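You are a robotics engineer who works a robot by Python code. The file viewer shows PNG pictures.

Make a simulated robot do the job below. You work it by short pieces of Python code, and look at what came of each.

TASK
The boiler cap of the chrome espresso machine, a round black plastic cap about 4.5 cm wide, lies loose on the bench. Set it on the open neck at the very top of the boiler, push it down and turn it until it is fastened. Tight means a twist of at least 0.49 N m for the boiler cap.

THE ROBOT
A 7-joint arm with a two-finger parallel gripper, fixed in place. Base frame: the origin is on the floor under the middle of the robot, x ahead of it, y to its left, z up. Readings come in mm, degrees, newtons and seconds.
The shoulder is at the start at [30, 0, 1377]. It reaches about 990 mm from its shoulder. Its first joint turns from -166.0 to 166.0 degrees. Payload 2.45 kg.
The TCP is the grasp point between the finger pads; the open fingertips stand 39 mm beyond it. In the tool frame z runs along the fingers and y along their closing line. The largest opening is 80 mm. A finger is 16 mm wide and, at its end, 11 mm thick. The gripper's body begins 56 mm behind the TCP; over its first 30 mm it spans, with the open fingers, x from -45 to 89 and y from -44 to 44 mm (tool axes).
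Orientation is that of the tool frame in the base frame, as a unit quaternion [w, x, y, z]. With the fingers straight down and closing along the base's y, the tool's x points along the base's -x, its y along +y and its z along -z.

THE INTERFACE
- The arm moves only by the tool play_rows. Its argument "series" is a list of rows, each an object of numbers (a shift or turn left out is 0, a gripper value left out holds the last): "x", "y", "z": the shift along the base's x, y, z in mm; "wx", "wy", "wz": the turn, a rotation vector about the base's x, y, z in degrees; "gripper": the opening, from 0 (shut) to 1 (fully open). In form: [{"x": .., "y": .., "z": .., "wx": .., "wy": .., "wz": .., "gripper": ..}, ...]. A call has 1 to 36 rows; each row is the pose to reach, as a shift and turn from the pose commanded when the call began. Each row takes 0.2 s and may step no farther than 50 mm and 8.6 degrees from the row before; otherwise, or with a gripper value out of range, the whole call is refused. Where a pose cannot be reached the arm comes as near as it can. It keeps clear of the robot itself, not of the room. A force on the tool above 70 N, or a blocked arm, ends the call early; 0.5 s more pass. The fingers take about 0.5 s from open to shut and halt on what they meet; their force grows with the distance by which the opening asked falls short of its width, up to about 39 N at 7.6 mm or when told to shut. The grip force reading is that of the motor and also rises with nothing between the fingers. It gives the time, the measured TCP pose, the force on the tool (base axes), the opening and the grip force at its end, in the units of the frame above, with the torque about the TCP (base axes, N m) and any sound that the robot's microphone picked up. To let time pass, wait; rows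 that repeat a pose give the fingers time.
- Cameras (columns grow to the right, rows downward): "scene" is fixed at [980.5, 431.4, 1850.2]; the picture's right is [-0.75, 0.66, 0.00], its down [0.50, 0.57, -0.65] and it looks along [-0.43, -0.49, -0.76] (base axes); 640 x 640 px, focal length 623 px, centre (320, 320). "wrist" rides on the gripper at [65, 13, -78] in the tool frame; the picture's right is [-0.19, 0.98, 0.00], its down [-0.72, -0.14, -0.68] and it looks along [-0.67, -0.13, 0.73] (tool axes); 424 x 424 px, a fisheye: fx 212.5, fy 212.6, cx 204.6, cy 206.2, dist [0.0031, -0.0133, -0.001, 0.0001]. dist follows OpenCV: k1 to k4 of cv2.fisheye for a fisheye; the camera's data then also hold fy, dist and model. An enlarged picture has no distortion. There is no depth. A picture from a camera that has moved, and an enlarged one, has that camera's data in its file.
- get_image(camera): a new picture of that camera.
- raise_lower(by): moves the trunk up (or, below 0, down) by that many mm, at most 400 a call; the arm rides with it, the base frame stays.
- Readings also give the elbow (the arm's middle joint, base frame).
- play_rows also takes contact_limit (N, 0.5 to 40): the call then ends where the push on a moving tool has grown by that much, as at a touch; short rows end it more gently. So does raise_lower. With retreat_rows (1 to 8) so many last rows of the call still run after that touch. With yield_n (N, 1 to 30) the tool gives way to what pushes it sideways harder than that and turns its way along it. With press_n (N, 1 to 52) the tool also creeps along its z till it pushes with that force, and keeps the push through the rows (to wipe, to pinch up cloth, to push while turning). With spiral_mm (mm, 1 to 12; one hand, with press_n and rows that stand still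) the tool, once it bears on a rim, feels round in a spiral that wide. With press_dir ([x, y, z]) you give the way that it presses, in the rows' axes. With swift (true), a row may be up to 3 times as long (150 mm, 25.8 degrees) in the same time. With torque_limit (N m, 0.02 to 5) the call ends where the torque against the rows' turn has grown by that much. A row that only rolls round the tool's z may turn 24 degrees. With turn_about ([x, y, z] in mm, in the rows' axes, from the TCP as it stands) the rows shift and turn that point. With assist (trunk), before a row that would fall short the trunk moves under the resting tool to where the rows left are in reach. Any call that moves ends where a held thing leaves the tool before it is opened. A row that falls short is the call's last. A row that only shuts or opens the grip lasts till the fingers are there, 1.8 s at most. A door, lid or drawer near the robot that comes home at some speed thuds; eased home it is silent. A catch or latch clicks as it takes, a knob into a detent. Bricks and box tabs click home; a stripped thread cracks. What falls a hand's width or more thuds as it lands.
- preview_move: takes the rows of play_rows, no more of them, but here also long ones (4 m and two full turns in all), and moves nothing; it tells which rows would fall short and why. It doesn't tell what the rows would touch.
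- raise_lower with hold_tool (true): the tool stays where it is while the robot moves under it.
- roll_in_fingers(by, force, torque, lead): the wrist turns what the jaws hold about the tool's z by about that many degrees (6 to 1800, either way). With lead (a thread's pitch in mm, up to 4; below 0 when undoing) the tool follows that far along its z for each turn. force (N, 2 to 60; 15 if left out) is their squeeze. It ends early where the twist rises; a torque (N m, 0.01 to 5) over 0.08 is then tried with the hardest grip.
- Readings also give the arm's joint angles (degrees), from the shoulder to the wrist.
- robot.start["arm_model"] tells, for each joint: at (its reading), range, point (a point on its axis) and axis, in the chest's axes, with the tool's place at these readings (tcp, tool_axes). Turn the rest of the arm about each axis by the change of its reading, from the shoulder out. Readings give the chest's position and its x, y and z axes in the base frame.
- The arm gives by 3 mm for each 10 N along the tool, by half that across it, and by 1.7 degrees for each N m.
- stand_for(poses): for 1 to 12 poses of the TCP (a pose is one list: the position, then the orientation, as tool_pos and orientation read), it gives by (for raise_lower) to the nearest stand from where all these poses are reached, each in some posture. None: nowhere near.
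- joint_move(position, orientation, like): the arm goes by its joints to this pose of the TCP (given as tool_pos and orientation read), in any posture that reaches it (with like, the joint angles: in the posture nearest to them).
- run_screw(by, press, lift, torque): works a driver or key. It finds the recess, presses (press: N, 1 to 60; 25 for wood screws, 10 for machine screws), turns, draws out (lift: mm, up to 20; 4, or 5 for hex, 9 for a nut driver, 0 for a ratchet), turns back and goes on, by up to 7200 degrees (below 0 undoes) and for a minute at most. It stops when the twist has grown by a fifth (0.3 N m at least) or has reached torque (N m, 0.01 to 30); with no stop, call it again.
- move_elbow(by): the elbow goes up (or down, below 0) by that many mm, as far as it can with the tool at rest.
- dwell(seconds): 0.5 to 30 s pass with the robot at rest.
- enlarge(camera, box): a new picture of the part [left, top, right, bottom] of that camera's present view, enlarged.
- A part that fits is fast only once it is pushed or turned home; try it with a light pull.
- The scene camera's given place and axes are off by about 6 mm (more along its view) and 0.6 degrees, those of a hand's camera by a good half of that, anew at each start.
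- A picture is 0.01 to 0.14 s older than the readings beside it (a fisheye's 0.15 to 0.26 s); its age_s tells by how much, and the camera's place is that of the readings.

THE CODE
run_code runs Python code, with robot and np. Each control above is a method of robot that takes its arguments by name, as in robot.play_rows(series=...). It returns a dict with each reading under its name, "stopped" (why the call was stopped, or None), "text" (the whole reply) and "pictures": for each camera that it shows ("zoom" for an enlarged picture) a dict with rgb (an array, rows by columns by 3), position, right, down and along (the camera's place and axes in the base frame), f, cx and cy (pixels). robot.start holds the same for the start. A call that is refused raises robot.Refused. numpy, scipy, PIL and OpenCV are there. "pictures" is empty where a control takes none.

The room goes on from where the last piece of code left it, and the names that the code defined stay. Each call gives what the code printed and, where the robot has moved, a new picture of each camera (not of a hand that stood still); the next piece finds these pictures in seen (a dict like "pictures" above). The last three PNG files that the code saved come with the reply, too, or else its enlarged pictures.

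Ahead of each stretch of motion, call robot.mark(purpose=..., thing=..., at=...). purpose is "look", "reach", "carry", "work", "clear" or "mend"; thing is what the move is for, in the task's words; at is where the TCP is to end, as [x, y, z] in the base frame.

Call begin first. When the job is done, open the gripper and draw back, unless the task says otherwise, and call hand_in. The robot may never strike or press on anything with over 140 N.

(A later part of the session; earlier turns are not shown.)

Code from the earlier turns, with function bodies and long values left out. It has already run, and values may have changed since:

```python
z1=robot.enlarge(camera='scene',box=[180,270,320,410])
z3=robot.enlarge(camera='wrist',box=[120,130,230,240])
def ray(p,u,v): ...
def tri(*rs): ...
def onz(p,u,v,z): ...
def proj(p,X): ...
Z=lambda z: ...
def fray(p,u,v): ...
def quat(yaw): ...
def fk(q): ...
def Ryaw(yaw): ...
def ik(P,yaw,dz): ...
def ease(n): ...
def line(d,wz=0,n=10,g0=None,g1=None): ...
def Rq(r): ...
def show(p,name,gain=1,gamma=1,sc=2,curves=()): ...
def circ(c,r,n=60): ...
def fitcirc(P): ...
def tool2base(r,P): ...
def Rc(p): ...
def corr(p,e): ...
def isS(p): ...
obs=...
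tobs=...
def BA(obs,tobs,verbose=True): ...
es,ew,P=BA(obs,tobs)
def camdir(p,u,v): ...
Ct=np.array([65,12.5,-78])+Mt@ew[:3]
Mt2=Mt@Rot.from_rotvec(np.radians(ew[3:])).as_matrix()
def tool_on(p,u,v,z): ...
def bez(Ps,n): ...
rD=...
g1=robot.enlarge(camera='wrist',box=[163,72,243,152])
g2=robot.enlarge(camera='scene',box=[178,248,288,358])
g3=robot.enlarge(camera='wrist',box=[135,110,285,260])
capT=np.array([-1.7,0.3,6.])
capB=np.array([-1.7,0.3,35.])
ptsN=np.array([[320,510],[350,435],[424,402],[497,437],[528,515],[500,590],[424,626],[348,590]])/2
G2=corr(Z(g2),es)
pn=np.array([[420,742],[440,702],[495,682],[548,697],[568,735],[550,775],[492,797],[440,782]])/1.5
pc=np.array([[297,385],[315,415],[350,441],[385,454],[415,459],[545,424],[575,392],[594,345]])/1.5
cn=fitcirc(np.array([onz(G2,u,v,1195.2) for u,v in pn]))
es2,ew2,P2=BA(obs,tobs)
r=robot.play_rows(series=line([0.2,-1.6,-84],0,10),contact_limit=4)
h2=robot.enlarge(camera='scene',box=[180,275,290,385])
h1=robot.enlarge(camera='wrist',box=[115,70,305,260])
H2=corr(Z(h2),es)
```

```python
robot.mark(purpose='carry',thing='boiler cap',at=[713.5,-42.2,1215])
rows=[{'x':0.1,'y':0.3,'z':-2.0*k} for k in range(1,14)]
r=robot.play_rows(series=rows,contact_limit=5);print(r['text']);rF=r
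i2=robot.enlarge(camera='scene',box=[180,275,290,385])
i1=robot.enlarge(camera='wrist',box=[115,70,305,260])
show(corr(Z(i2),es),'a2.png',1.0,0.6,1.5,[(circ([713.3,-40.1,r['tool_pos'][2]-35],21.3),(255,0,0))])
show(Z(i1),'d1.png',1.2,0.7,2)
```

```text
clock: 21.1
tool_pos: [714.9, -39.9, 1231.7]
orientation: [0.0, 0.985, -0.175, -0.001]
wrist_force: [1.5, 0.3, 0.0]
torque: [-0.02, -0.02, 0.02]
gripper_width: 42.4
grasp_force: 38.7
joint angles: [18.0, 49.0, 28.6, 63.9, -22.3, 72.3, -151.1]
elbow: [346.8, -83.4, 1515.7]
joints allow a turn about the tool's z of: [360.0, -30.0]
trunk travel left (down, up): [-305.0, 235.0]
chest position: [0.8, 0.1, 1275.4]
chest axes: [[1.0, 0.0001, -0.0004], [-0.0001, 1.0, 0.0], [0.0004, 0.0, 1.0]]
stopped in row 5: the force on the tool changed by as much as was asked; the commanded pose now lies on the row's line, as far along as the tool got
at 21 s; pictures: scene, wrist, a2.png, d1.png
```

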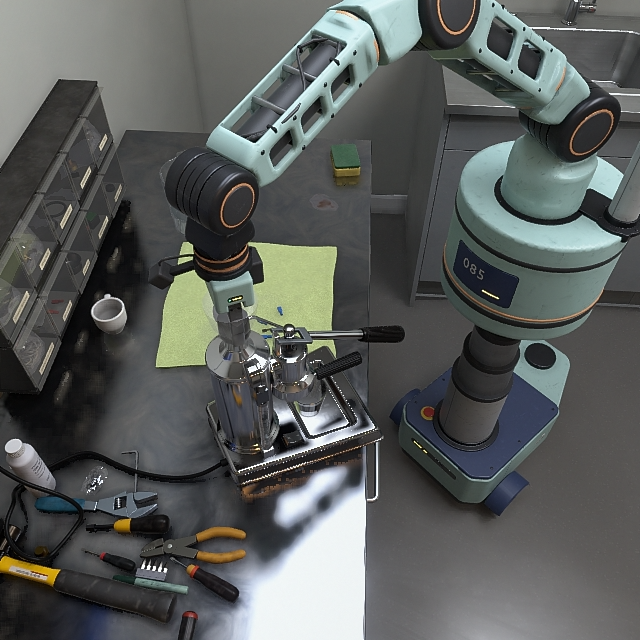

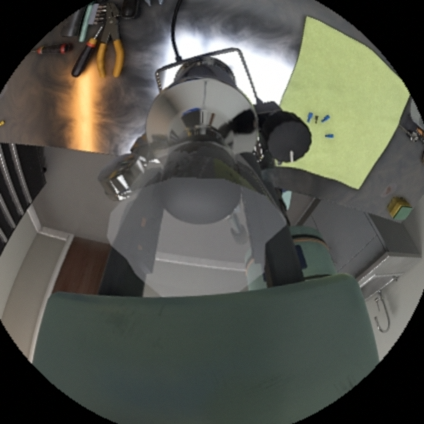

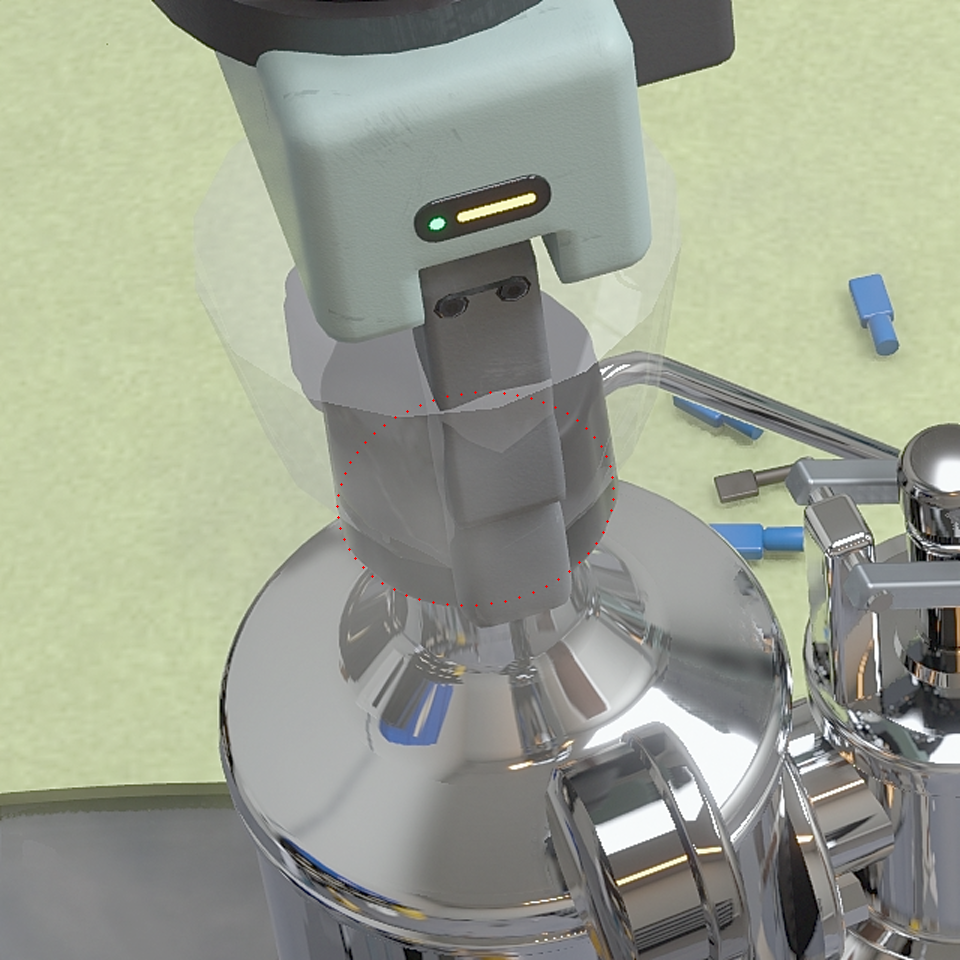

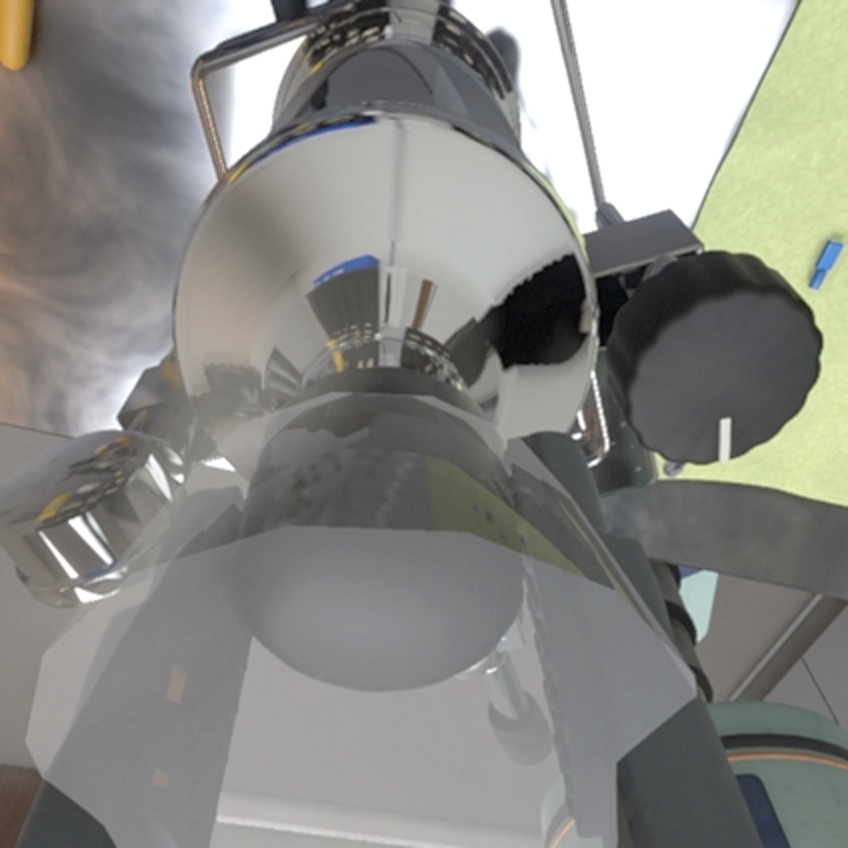

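```python
j1=robot.enlarge(camera='wrist',box=[138,72,268,202])
def tproj(p,X):
    d=(np.asarray(X)-Ct)@Mt2
    return np.stack([p['cx']+p['f']*d[...,0]/d[...,2],p['cy']+p['f']*d[...,1]/d[...,2]],-1)
def toolcam(p):
    q=dict(p);q['position']=Ct;q['right'],q['down'],q['along']=Mt2.T;return q
# dome rim from the hover picture
pd=np.array([[73,320],[100,170],[160,68],[90,470],[150,585],[230,660],[790,330],[768,190],[700,68],[765,490],[720,575],[660,640]])/2
for z in (155,160,165,170,175):
    c,R,sd=fitcirc(np.array([tool_on(Z(g1),u,v,z) for u,v in pd]));print(z,c.round(2),round(R,2),round(sd,2))
pd2=np.array([[173,315],[183,255],[214,190],[599,290],[572,215],[590,378],[562,425],[194,400]])/2
for z in (65,70,75,80,85):
    c,R,sd=fitcirc(np.array([tool_on(Z(i1),u,v,z) for u,v in pd2]));print(z,c.round(2),round(R,2),round(sd,2))
show(toolcam(Z(j1)),'d1.png',1.2,0.7,2.4,[(circ(capB,21.1),(255,0,0)),(circ(capT,21.1),(255,0,0)),(circ(capB+[0,0,42],47),(0,255,0))])
```

```text
155 [3.73 3.54] 43.36 0.21
160 [2.38 3.28] 44.29 0.22
165 [1.03 3.01] 45.23 0.22
170 [-0.33  2.75] 46.17 0.23
175 [-1.68  2.49] 47.11 0.23
65 [8.44 3.43] 40.17 0.38
70 [6.39 3.  ] 41.59 0.39
75 [4.35 2.56] 43.01 0.41
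80 [2.3  2.13] 44.44 0.42
85 [0.26 1.7 ] 45.86 0.43
at 21 s; pictures: d1.png
```

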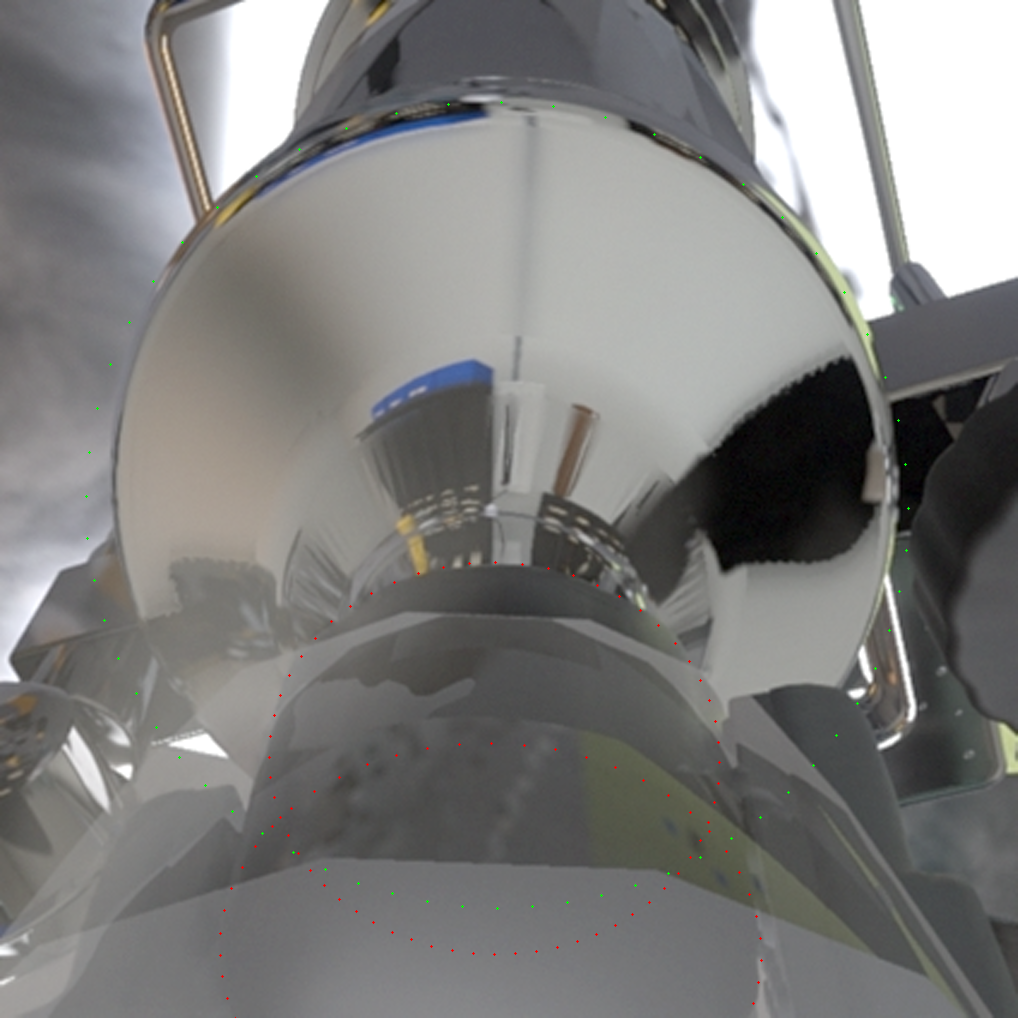

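```python
robot.mark(purpose='work',thing='boiler cap',at=[713.7,-41.5,1226])
r=robot.play_rows(series=[{'z':0}]*6,press_n=14);print(r['text']);rG=r
k2=robot.enlarge(camera='scene',box=[180,275,290,385])
k1=robot.enlarge(camera='wrist',box=[115,70,305,260])
show(corr(Z(k2),es),'a2.png',1.0,0.6,1.5,[(circ([713.3,-40.1,1195.2],21.3),(255,0,0))])
show(Z(k1),'d1.png',1.2,0.7,2)
```

```text
clock: 22.6
tool_pos: [715.2, -40.6, 1223.0]
orientation: [0.002, 0.985, -0.174, 0.0]
wrist_force: [2.8, 0.6, 12.7]
mean force: [2.13, -0.15, 8.92]
torque: [-0.14, 0.1, 0.04]
gripper_width: 42.4
grasp_force: 38.6
joint angles: [17.8, 49.5, 28.4, 64.4, -22.8, 71.2, -150.8]
elbow: [353.3, -83.7, 1512.4]
joints allow a turn about the tool's z of: [360.0, -30.0]
trunk travel left (down, up): [-305.0, 235.0]
chest position: [0.3, 0.9, 1276.5]
chest axes: [[1.0, 0.0001, 0.0002], [-0.0001, 1.0, 0.0], [-0.0002, 0.0, 1.0]]
at 23 s; pictures: scene, wrist, a2.png, d1.png
```

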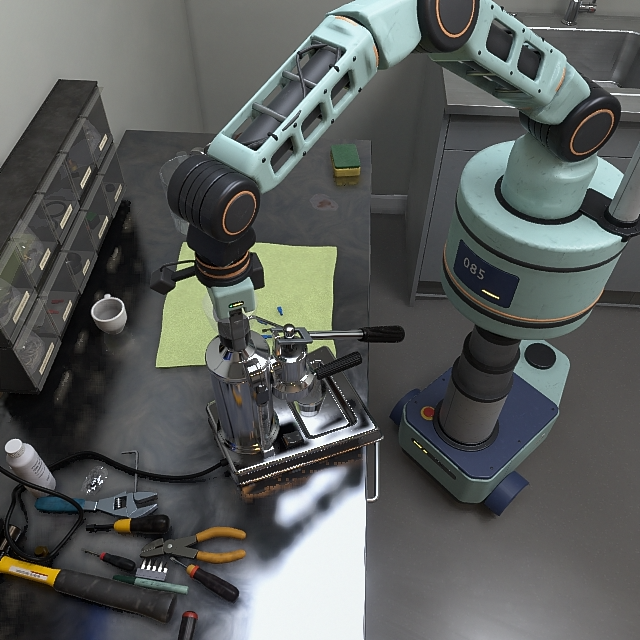

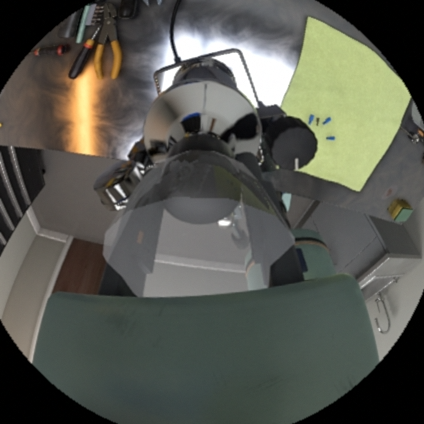

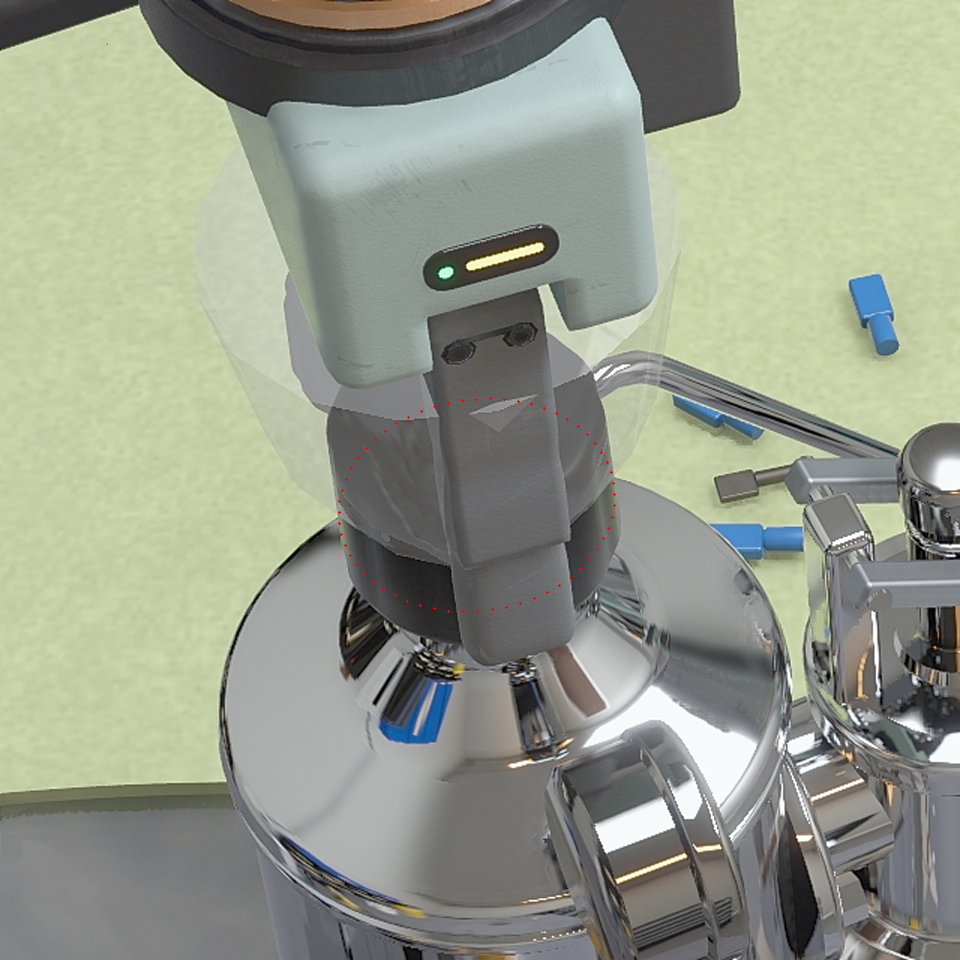

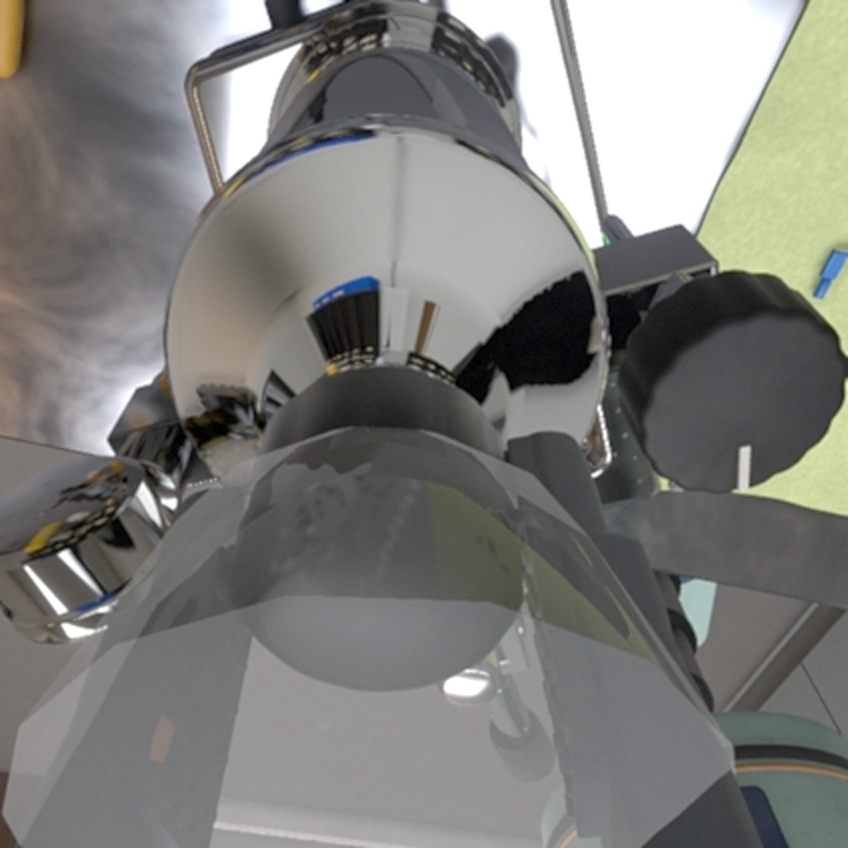

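```python
robot.mark(purpose='work',thing='boiler cap',at=[713.5,-41,1220])
ang=np.cumsum([4,7]+[8.4]*23+[7,6]+[5]*9)
ta=(Rq(rG)@np.array([-1.3,0.1,0])).tolist()
r=robot.play_rows(series=[{'wz':-float(a)} for a in ang],press_n=14,torque_limit=0.25,turn_about=ta);print(r['text']);rH=r
def yaw(r):
    x=Rq(r)[:,0];return np.degrees(np.arctan2(-x[1],-x[0]))
print(ang[-1],yaw(rG),yaw(r))
k2=robot.enlarge(camera='scene',box=[180,275,290,385])
k1=robot.enlarge(camera='wrist',box=[115,70,305,260])
show(corr(Z(k2),es),'a2.png',1.0,0.6,1.5,[(circ([713.3,-40.1,1187],21.3),(255,0,0))])
show(Z(k1),'d1.png',1.2,0.7,2)
```

```text
clock: 30.3
tool_pos: [714.8, -39.8, 1222.3]
orientation: [0.003, 0.775, 0.631, -0.007]
wrist_force: [3.6, 0.1, 12.1]
torque: [-0.15, 0.33, 0.05]
gripper_width: 42.4
grasp_force: 38.7
joint angles: [-10.4, 49.2, -26.4, 64.6, 20.1, 70.8, 87.2]
elbow: [357.1, 42.7, 1516.1]
joints allow a turn about the tool's z of: [100.0, -290.0]
trunk travel left (down, up): [-305.0, 235.0]
chest position: [0.5, 1.0, 1276.5]
chest axes: [[1.0, 0.0001, 0.0], [-0.0001, 1.0, -0.0001], [0.0, 0.0001, 1.0]]
262.20000000000005 159.96420953177227 -101.69372397435633
at 30 s; pictures: scene, wrist, a2.png, d1.png
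```

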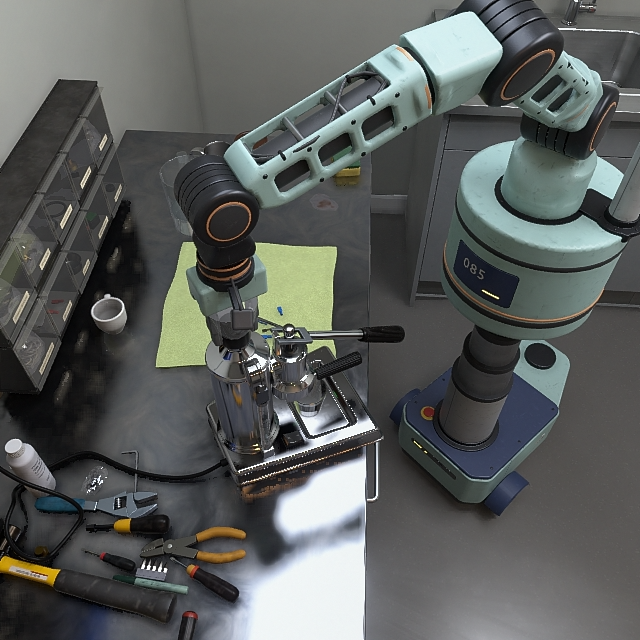

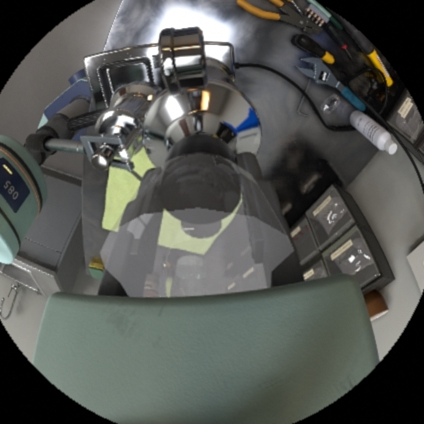

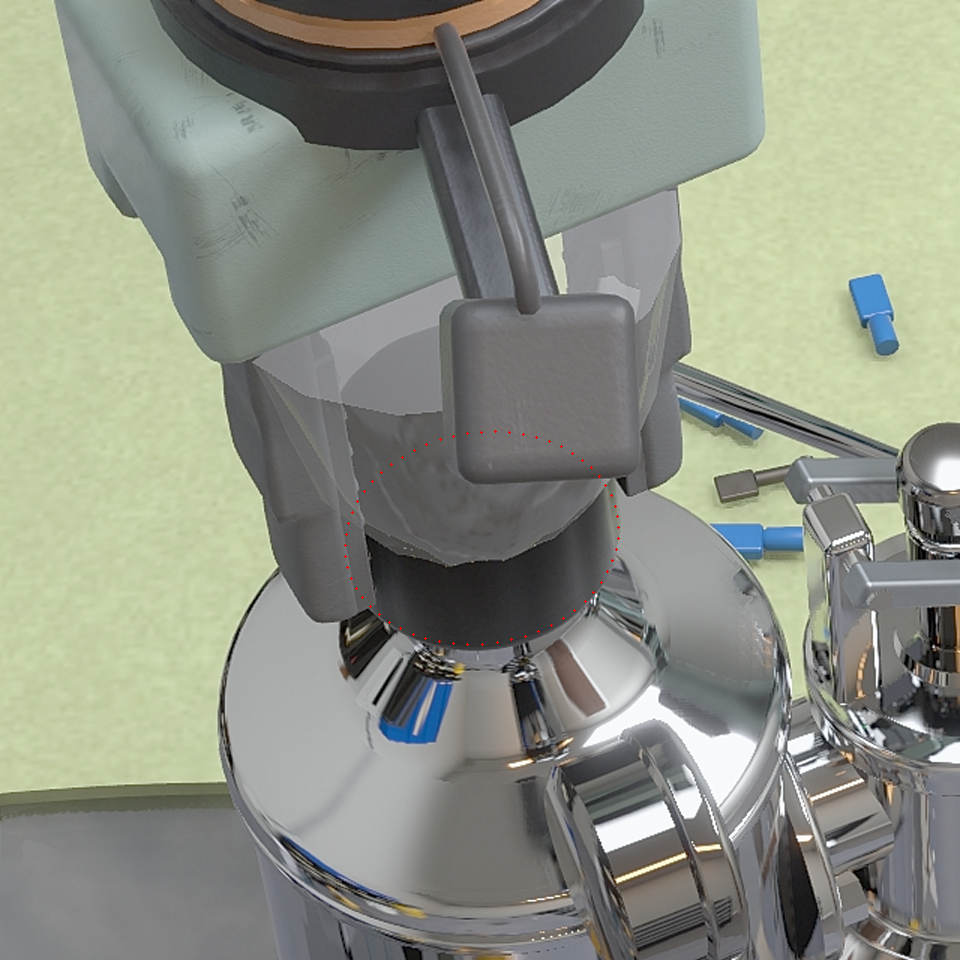

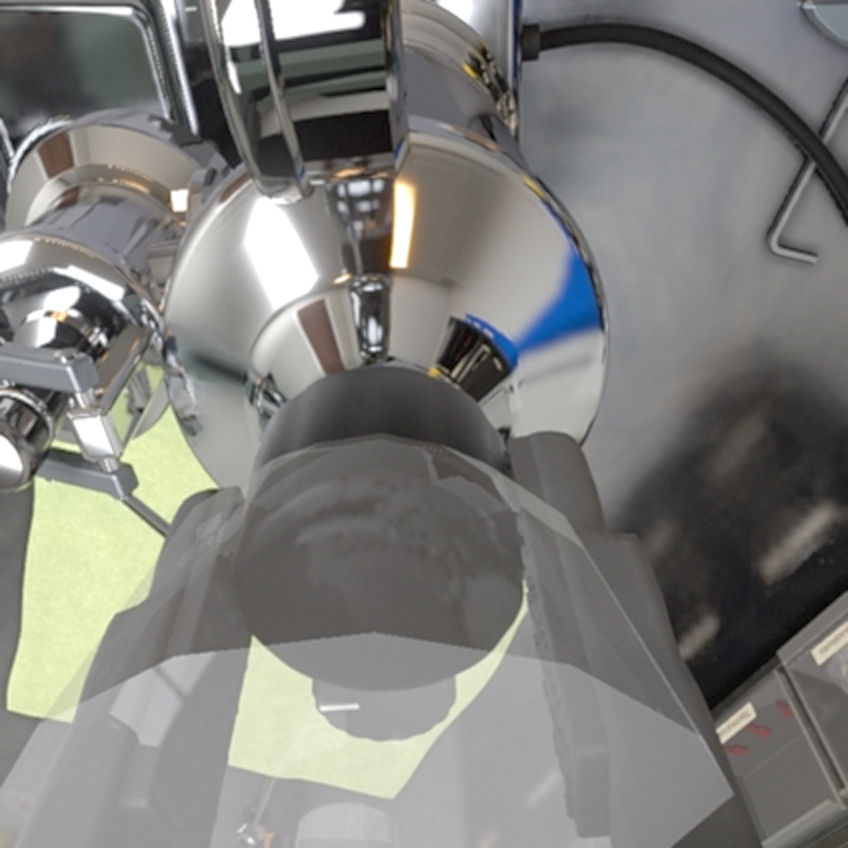

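```python
print(Rq(rG)[:,2],Rq(rH)[:,2])
robot.mark(purpose='work',thing='boiler cap',at=[714,-41,1221])
ang=np.cumsum([3]+[4.2]*20)
ta=(Rq(rH)@np.array([-1.3,0.1,0])).tolist()
r=robot.play_rows(series=[{'wz':-float(a),'x':0.4} for a in ang],press_n=12,torque_limit=0.25,turn_about=ta);print(r['text']);rI=r
print(ang[-1],yaw(r),Rq(r)[:,2])
k2=robot.enlarge(camera='scene',box=[180,275,290,385])
k1=robot.enlarge(camera='wrist',box=[115,70,305,260])
show(corr(Z(k2),es),'a2.png',1.0,0.6,1.5,[(circ([713.3,-40.1,1187],21.3),(255,0,0))])
show(Z(k1),'d1.png',1.2,0.7,2)
```

```text
[-6.95648697e-04 -3.93801130e-03 -9.99992004e-01] [-0.00707218 -0.01349961 -0.99988387]
clock: 35.1
tool_pos: [715.1, -41.2, 1220.5]
orientation: [0.001, 0.997, -0.076, -0.002]
wrist_force: [1.0, 1.2, 13.5]
torque: [-0.13, 0.29, 0.01]
gripper_width: 42.4
grasp_force: 38.6
joint angles: [-17.3, 53.4, -42.7, 64.2, 34.2, 74.4, 166.8]
elbow: [364.2, 78.1, 1495.1]
joints allow a turn about the tool's z of: [10.0, -360.0]
trunk travel left (down, up): [-305.0, 235.0]
chest position: [0.2, 1.1, 1276.5]
chest axes: [[1.0, 0.0001, 0.0003], [-0.0001, 1.0, -0.0002], [-0.0003, 0.0002, 1.0]]
87.00000000000003 171.28144409917525 [-0.00414087 -0.00169035 -0.99999   ]
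at 35 s; pictures: scene, wrist, a2.png, d1.png
```

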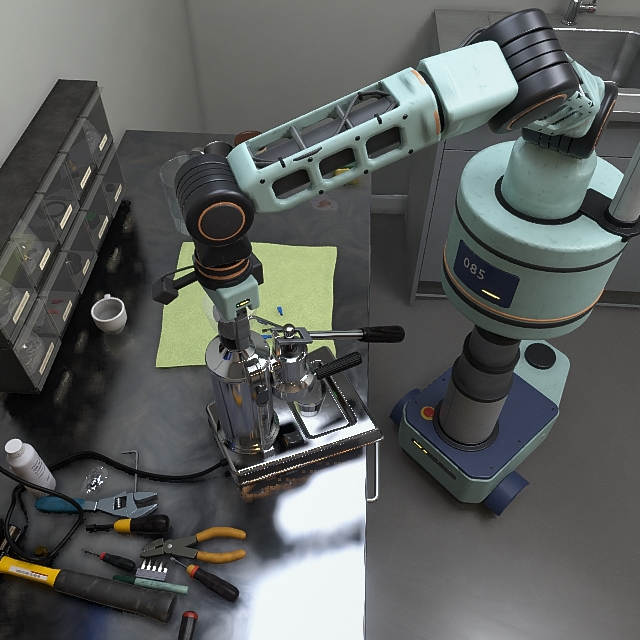

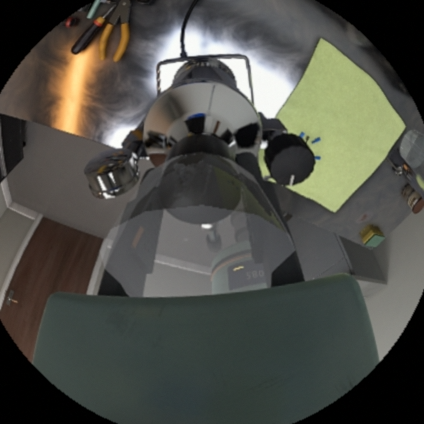

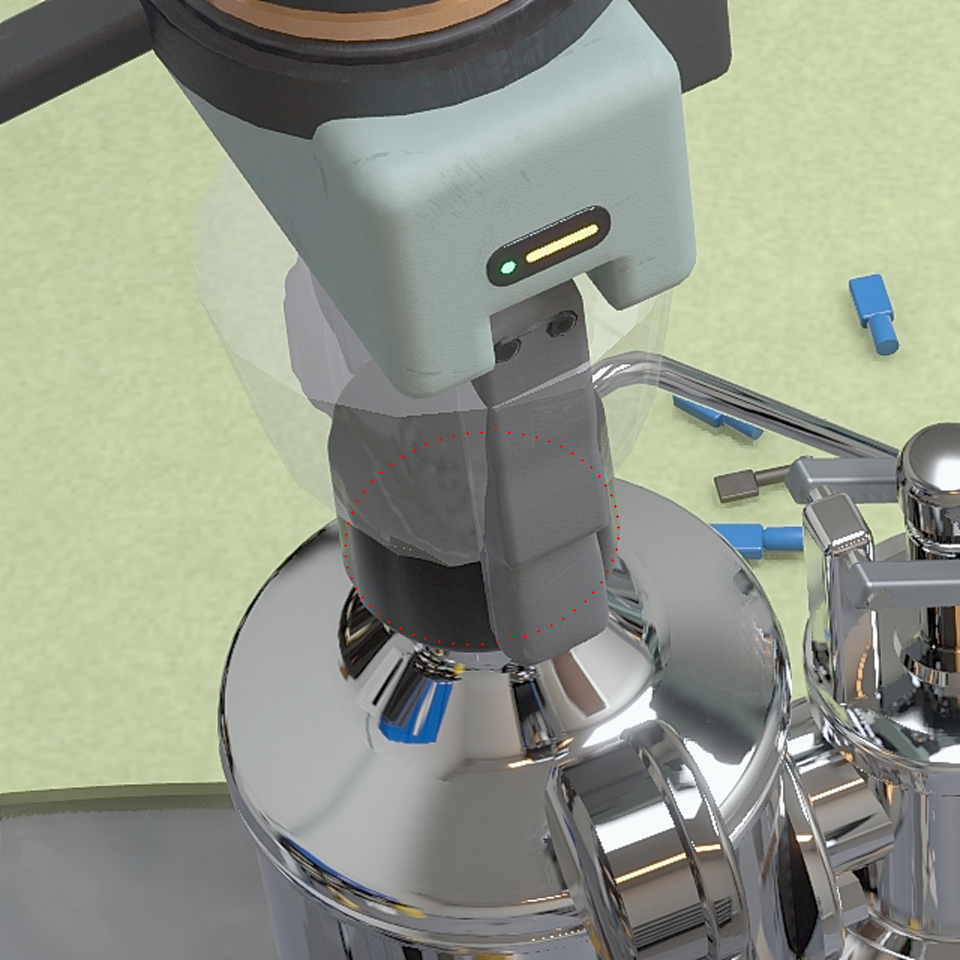

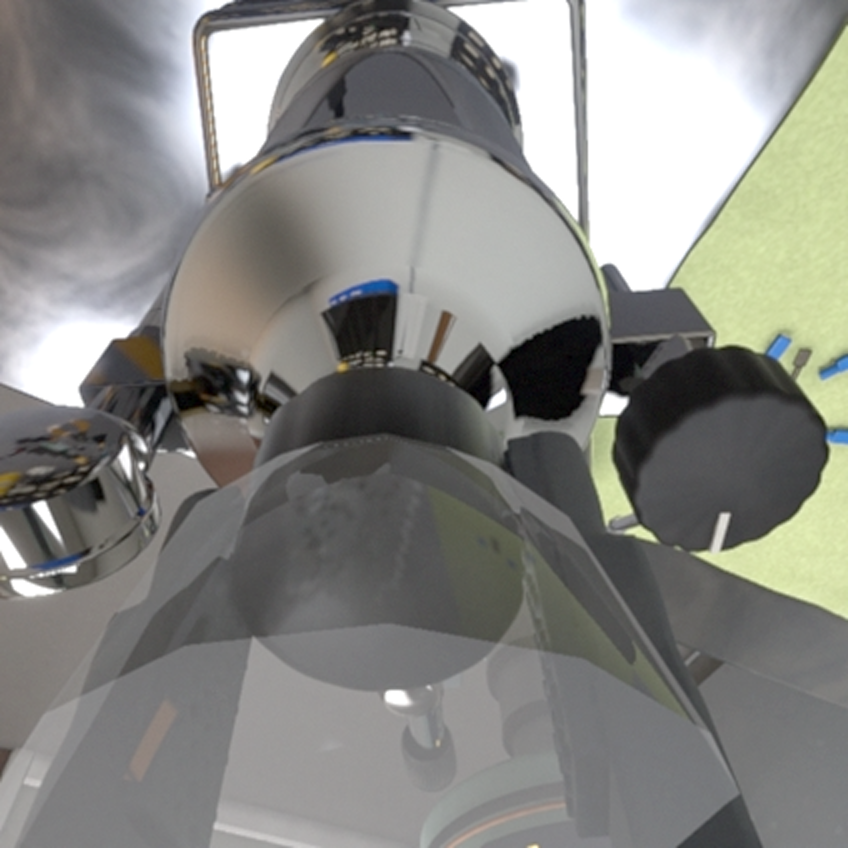

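```python
gc,_=tri(ray(corr(Z(z1),es2),340,470),ray(corr(Z(z3),ew2),307,231));N=P2['neck']
print('gauge',gc,np.linalg.norm((gc-N)[:2]))
for u in (556,673):
    p=onz(corr(Z(z3),ew2),u/2,462/2,gc[2]);print(p,np.linalg.norm((p-N)[:2]))
for z in (20,25,30,35,40):
    p=tool_on(Z(k1),158/2,500/2,z);print(z,p.round(1),np.linalg.norm(p[:2]).round(1))
# finger outer edge
for u,v in ((575,435),(605,533),(640,538)):
    d=Mt2@camdir(Z(k1),u/2,v/2);print('finger',(Ct+d*(6-Ct[0])/d[0]).round(1))
```

```text
gauge [ 727.22615574   20.64040934 1180.84799844] 64.5755911650676
[ 723.41565376    2.73002774 1180.84799844] 46.26962187559206
[ 730.70606041   39.45189872 1180.84799844] 83.6899257569373
20 [ 11.1 -31.5  20. ] 33.4
25 [  8.3 -33.9  25. ] 34.9
30 [  5.4 -36.4  30. ] 36.8
35 [  2.5 -38.8  35. ] 38.9
40 [ -0.3 -41.3  40. ] 41.3
finger [ 6.  32.4 26.5]
finger [ 6.  31.7  1.3]
finger [ 6.  35.6 -0.8]
at 35 s; pictures: none, as the robot has not moved
```

```python
robot.mark(purpose='work',thing='boiler cap',at=[713.8,-41,1220.5])
sh=Rq(rI)@np.array([-1.3,0.1,0]);b={'x':float(sh[0]),'y':float(sh[1]),'z':3.6}
rows=[{'z':3.6},{'z':3.6,'gripper':0.64},dict(b)]
ang=np.cumsum([8,16]+[23]*12+[14,6])
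rows+=[dict(b,wz=float(a)) for a in ang]
rows+=[dict(b,wz=float(ang[-1])),dict(b,wz=float(ang[-1]),gripper=0.0)]
pv=robot.preview_move(series=rows);print(pv['text'])
if pv['text'].startswith('every row'):
    r=robot.play_rows(series=rows);print(r['text']);rJ=r
    if r['stopped'] is None and 40<r['gripper_width']<45 and np.linalg.norm(r['wrist_force'])<15:
        ang=np.cumsum([3]+[5.5]*35)
        r=robot.play_rows(series=[{'wz':-float(a)} for a in ang],press_n=10,torque_limit=0.25);print(r['text']);rK=r
        print(yaw(rJ),yaw(r))
k2=robot.enlarge(camera='scene',box=[180,275,290,385])
k1=robot.enlarge(camera='wrist',box=[115,70,305,260])
show(corr(Z(k2),es),'a2.png',1.0,0.6,1.5,[(circ([713.3,-40.1,1187],21.3),(255,0,0))])
show(Z(k1),'d1.png',1.2,0.7,2)
```

```text
every row is in reach
clock: 41.4
tool_pos: [713.7, -40.4, 1219.0]
orientation: [0.001, 0.909, -0.417, 0.0]
wrist_force: [0.6, 2.9, -0.1]
mean force: [0.91, 1.46, -0.1]
torque: [-0.03, -0.03, -0.04]
gripper_width: 42.4
grasp_force: 39.0
joint angles: [16.3, 48.7, 24.9, 65.5, -19.9, 69.8, -122.9]
elbow: [346.2, -77.3, 1517.2]
joints allow a turn about the tool's z of: [330.0, -60.0]
trunk travel left (down, up): [-305.0, 235.0]
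chest position: [1.6, 0.8, 1275.6]
chest axes: [[1.0, 0.0, -0.0007], [0.0, 1.0, -0.0002], [0.0007, 0.0002, 1.0]]
clock: 48.6
tool_pos: [714.1, -40.8, 1216.7]
orientation: [0.001, 0.361, 0.933, -0.009]
wrist_force: [-0.3, 1.7, 0.5]
torque: [-0.1, 0.06, -0.34]
gripper_width: 42.4
grasp_force: 38.8
joint angles: [-3.3, 47.5, -12.2, 65.0, 8.6, 68.6, 34.0]
elbow: [352.7, 8.8, 1522.4]
joints allow a turn about the tool's z of: [160.0, -230.0]
trunk travel left (down, up): [-305.0, 235.0]
chest position: [1.1, 0.8, 1275.5]
chest axes: [[1.0, -0.0001, -0.0003], [0.0001, 1.0, -0.0002], [0.0003, 0.0002, 1.0]]
stopped in row 34: the torque grew by the amount asked; the commanded pose is now the measured one
130.71385298518823 -42.301445795913345
at 49 s; pictures: scene, wrist, a2.png, d1.png
```

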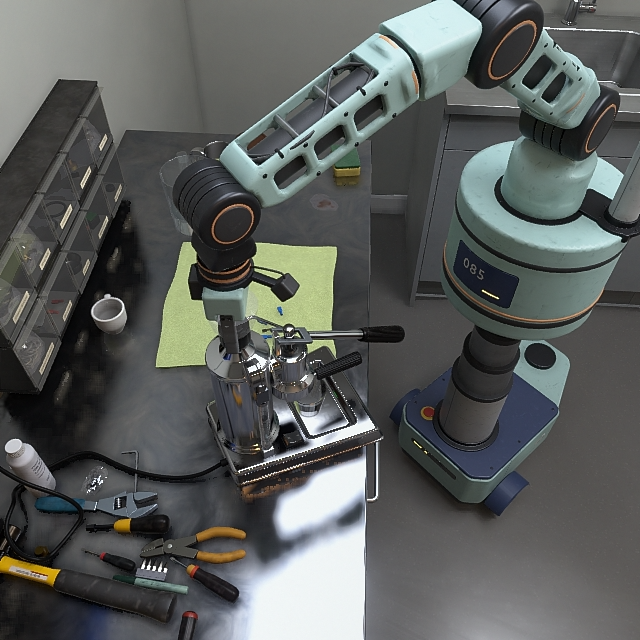

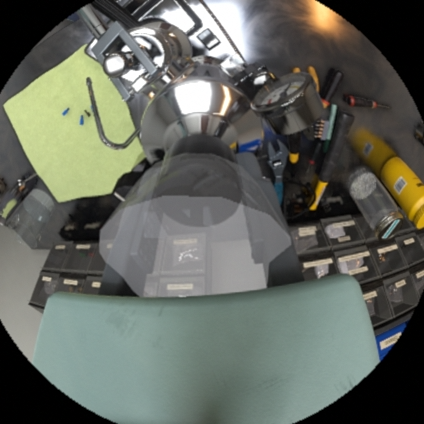

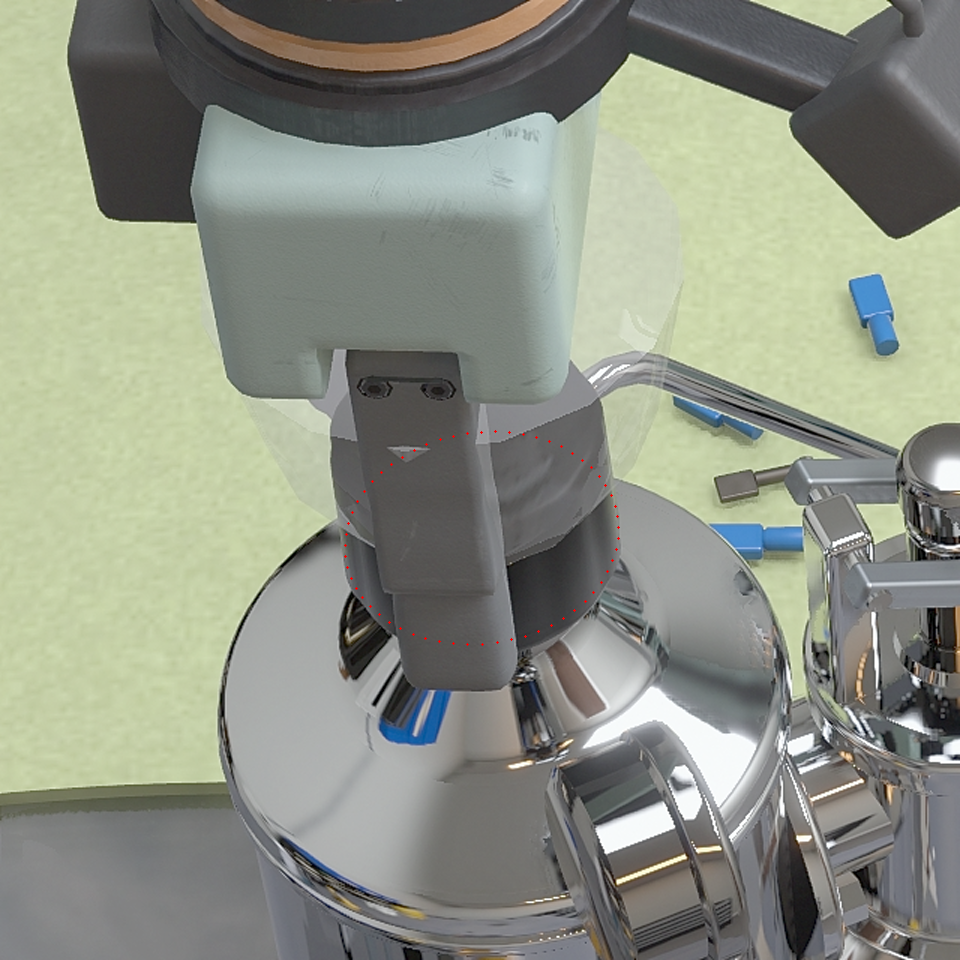

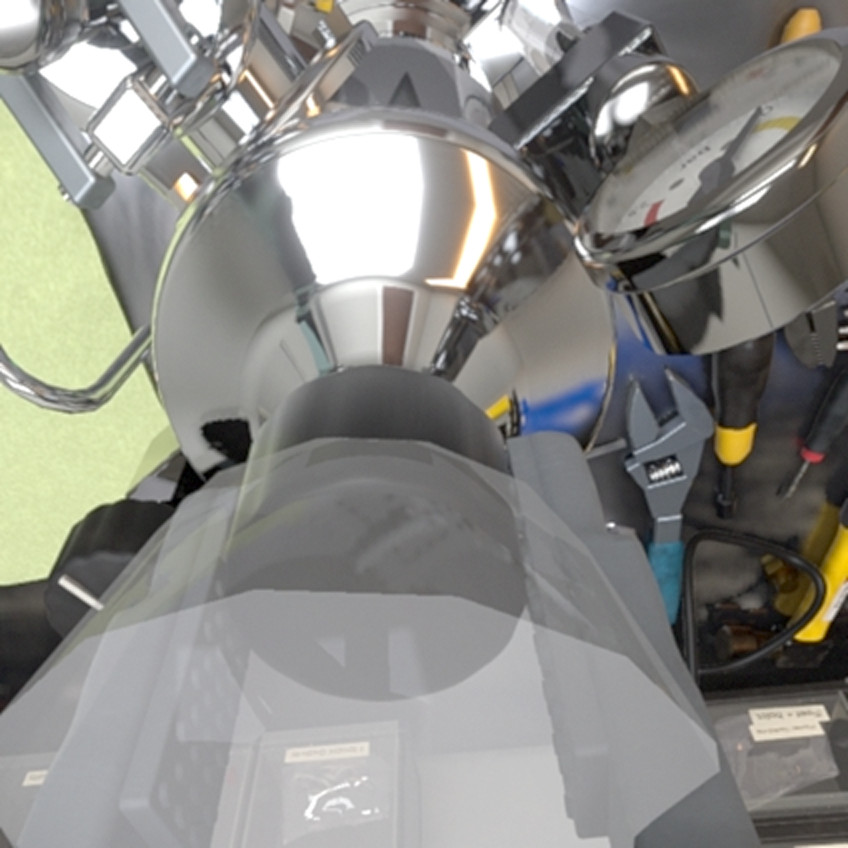

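```python
robot.mark(purpose='work',thing='boiler cap',at=[714,-40.8,1216.7])
r=robot.play_rows(series=[{'wz':-0.5*k,'z':-min(1.5,0.5*k)} for k in range(1,7)],torque_limit=1.15);print(r['text'],yaw(r));rL=r
```

```text
clock: 50.0
tool_pos: [714.1, -40.8, 1216.7]
orientation: [0.001, 0.371, 0.928, -0.009]
wrist_force: [-0.4, 1.3, 4.8]
torque: [0.03, 0.03, 0.42]
gripper_width: 42.4
grasp_force: 38.8
joint angles: [-3.5, 47.6, -12.5, 64.8, 8.8, 68.7, 35.3]
elbow: [355.0, 9.1, 1521.6]
joints allow a turn about the tool's z of: [150.0, -230.0]
trunk travel left (down, up): [-305.0, 235.0]
chest position: [0.2, 0.1, 1276.8]
chest axes: [[1.0, -0.0002, 0.0], [0.0002, 1.0, -0.0001], [0.0, 0.0001, 1.0]] -43.57761592609444
at 50 s; pictures: scene, wrist
```

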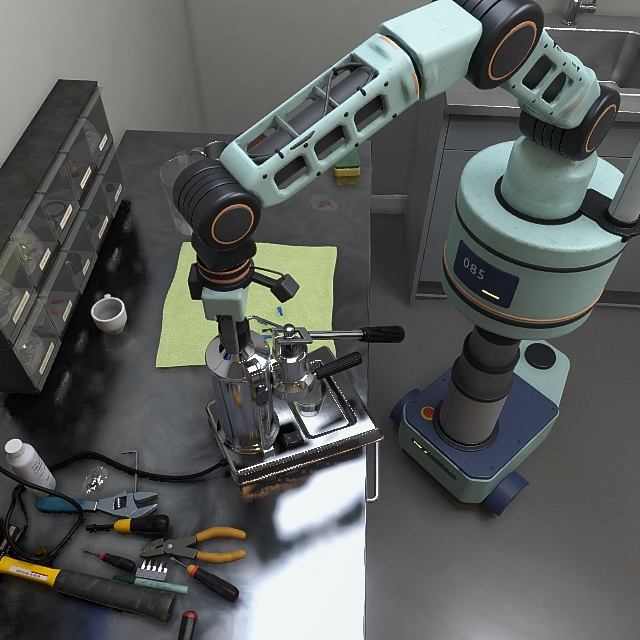

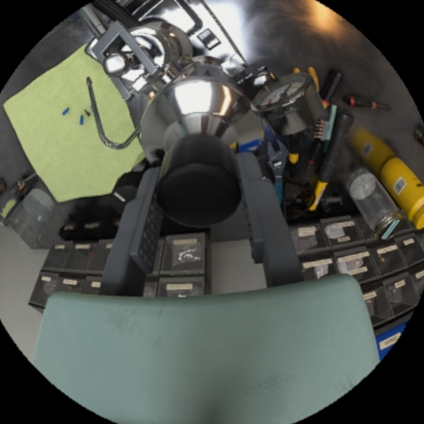

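```python
r=robot.play_rows(series=[{'wz':-0.5*k} for k in range(1,7)],torque_limit=0.4);print(r['text'],yaw(r));rM=r
```

```text
clock: 51.6
tool_pos: [714.0, -40.8, 1216.6]
orientation: [0.001, 0.395, 0.919, -0.009]
wrist_force: [2.9, -1.0, 5.4]
torque: [-0.12, 0.22, 0.5]
gripper_width: 42.4
grasp_force: 38.5
joint angles: [-3.7, 47.6, -13.1, 64.9, 9.2, 68.8, 38.0]
elbow: [355.5, 11.1, 1518.8]
joints allow a turn about the tool's z of: [150.0, -240.0]
trunk travel left (down, up): [-305.0, 235.0]
chest position: [0.5, -0.1, 1276.8]
chest axes: [[1.0, 0.0, -0.0003], [0.0, 1.0, 0.0], [0.0003, 0.0, 1.0]] -46.513485675537034
at 52 s; pictures: scene, wrist
```

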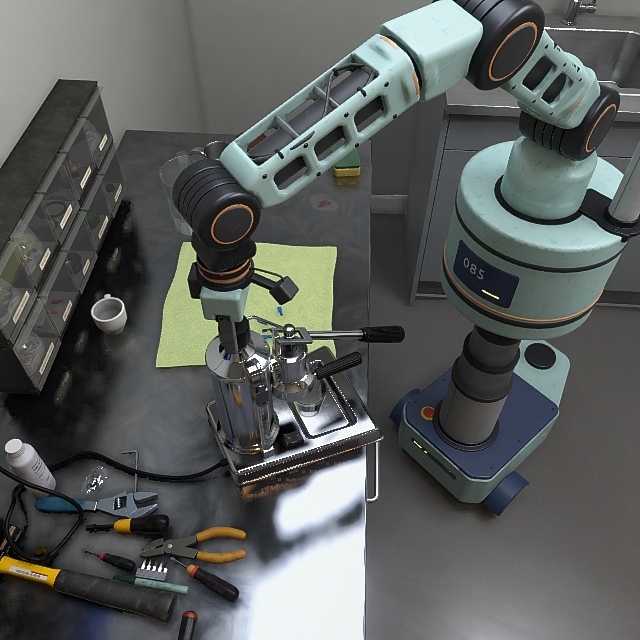

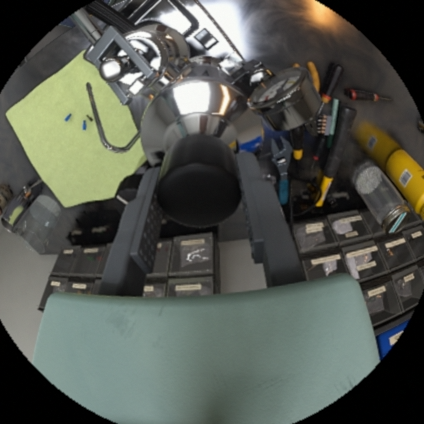

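```python
m1=robot.enlarge(camera='wrist',box=[145,125,255,235])
r=robot.play_rows(series=[{'wz':-0.75*k} for k in range(1,9)],torque_limit=0.3);print(r['text'],yaw(r));rN=r
m2=robot.enlarge(camera='wrist',box=[145,125,255,235])
show(Z(m1),'b1.png',2.5,0.6,2);show(Z(m2),'b2.png',2.5,0.6,2)
```

```text
clock: 53.7
tool_pos: [714.1, -40.7, 1216.7]
orientation: [0.0, 0.439, 0.899, -0.011]
wrist_force: [-1.1, -0.4, 2.9]
torque: [-0.02, 0.04, 0.72]
gripper_width: 42.4
grasp_force: 38.8
joint angles: [-4.3, 47.9, -14.3, 64.6, 10.2, 69.1, 42.9]
elbow: [356.0, 14.9, 1523.9]
joints allow a turn about the tool's z of: [140.0, -240.0]
trunk travel left (down, up): [-305.0, 235.0]
chest position: [0.2, 0.0, 1276.8]
chest axes: [[1.0, 0.0001, -0.0001], [-0.0001, 1.0, 0.0], [0.0001, 0.0, 1.0]] -52.048935647972556
at 54 s; pictures: scene, wrist, b1.png, b2.png
```

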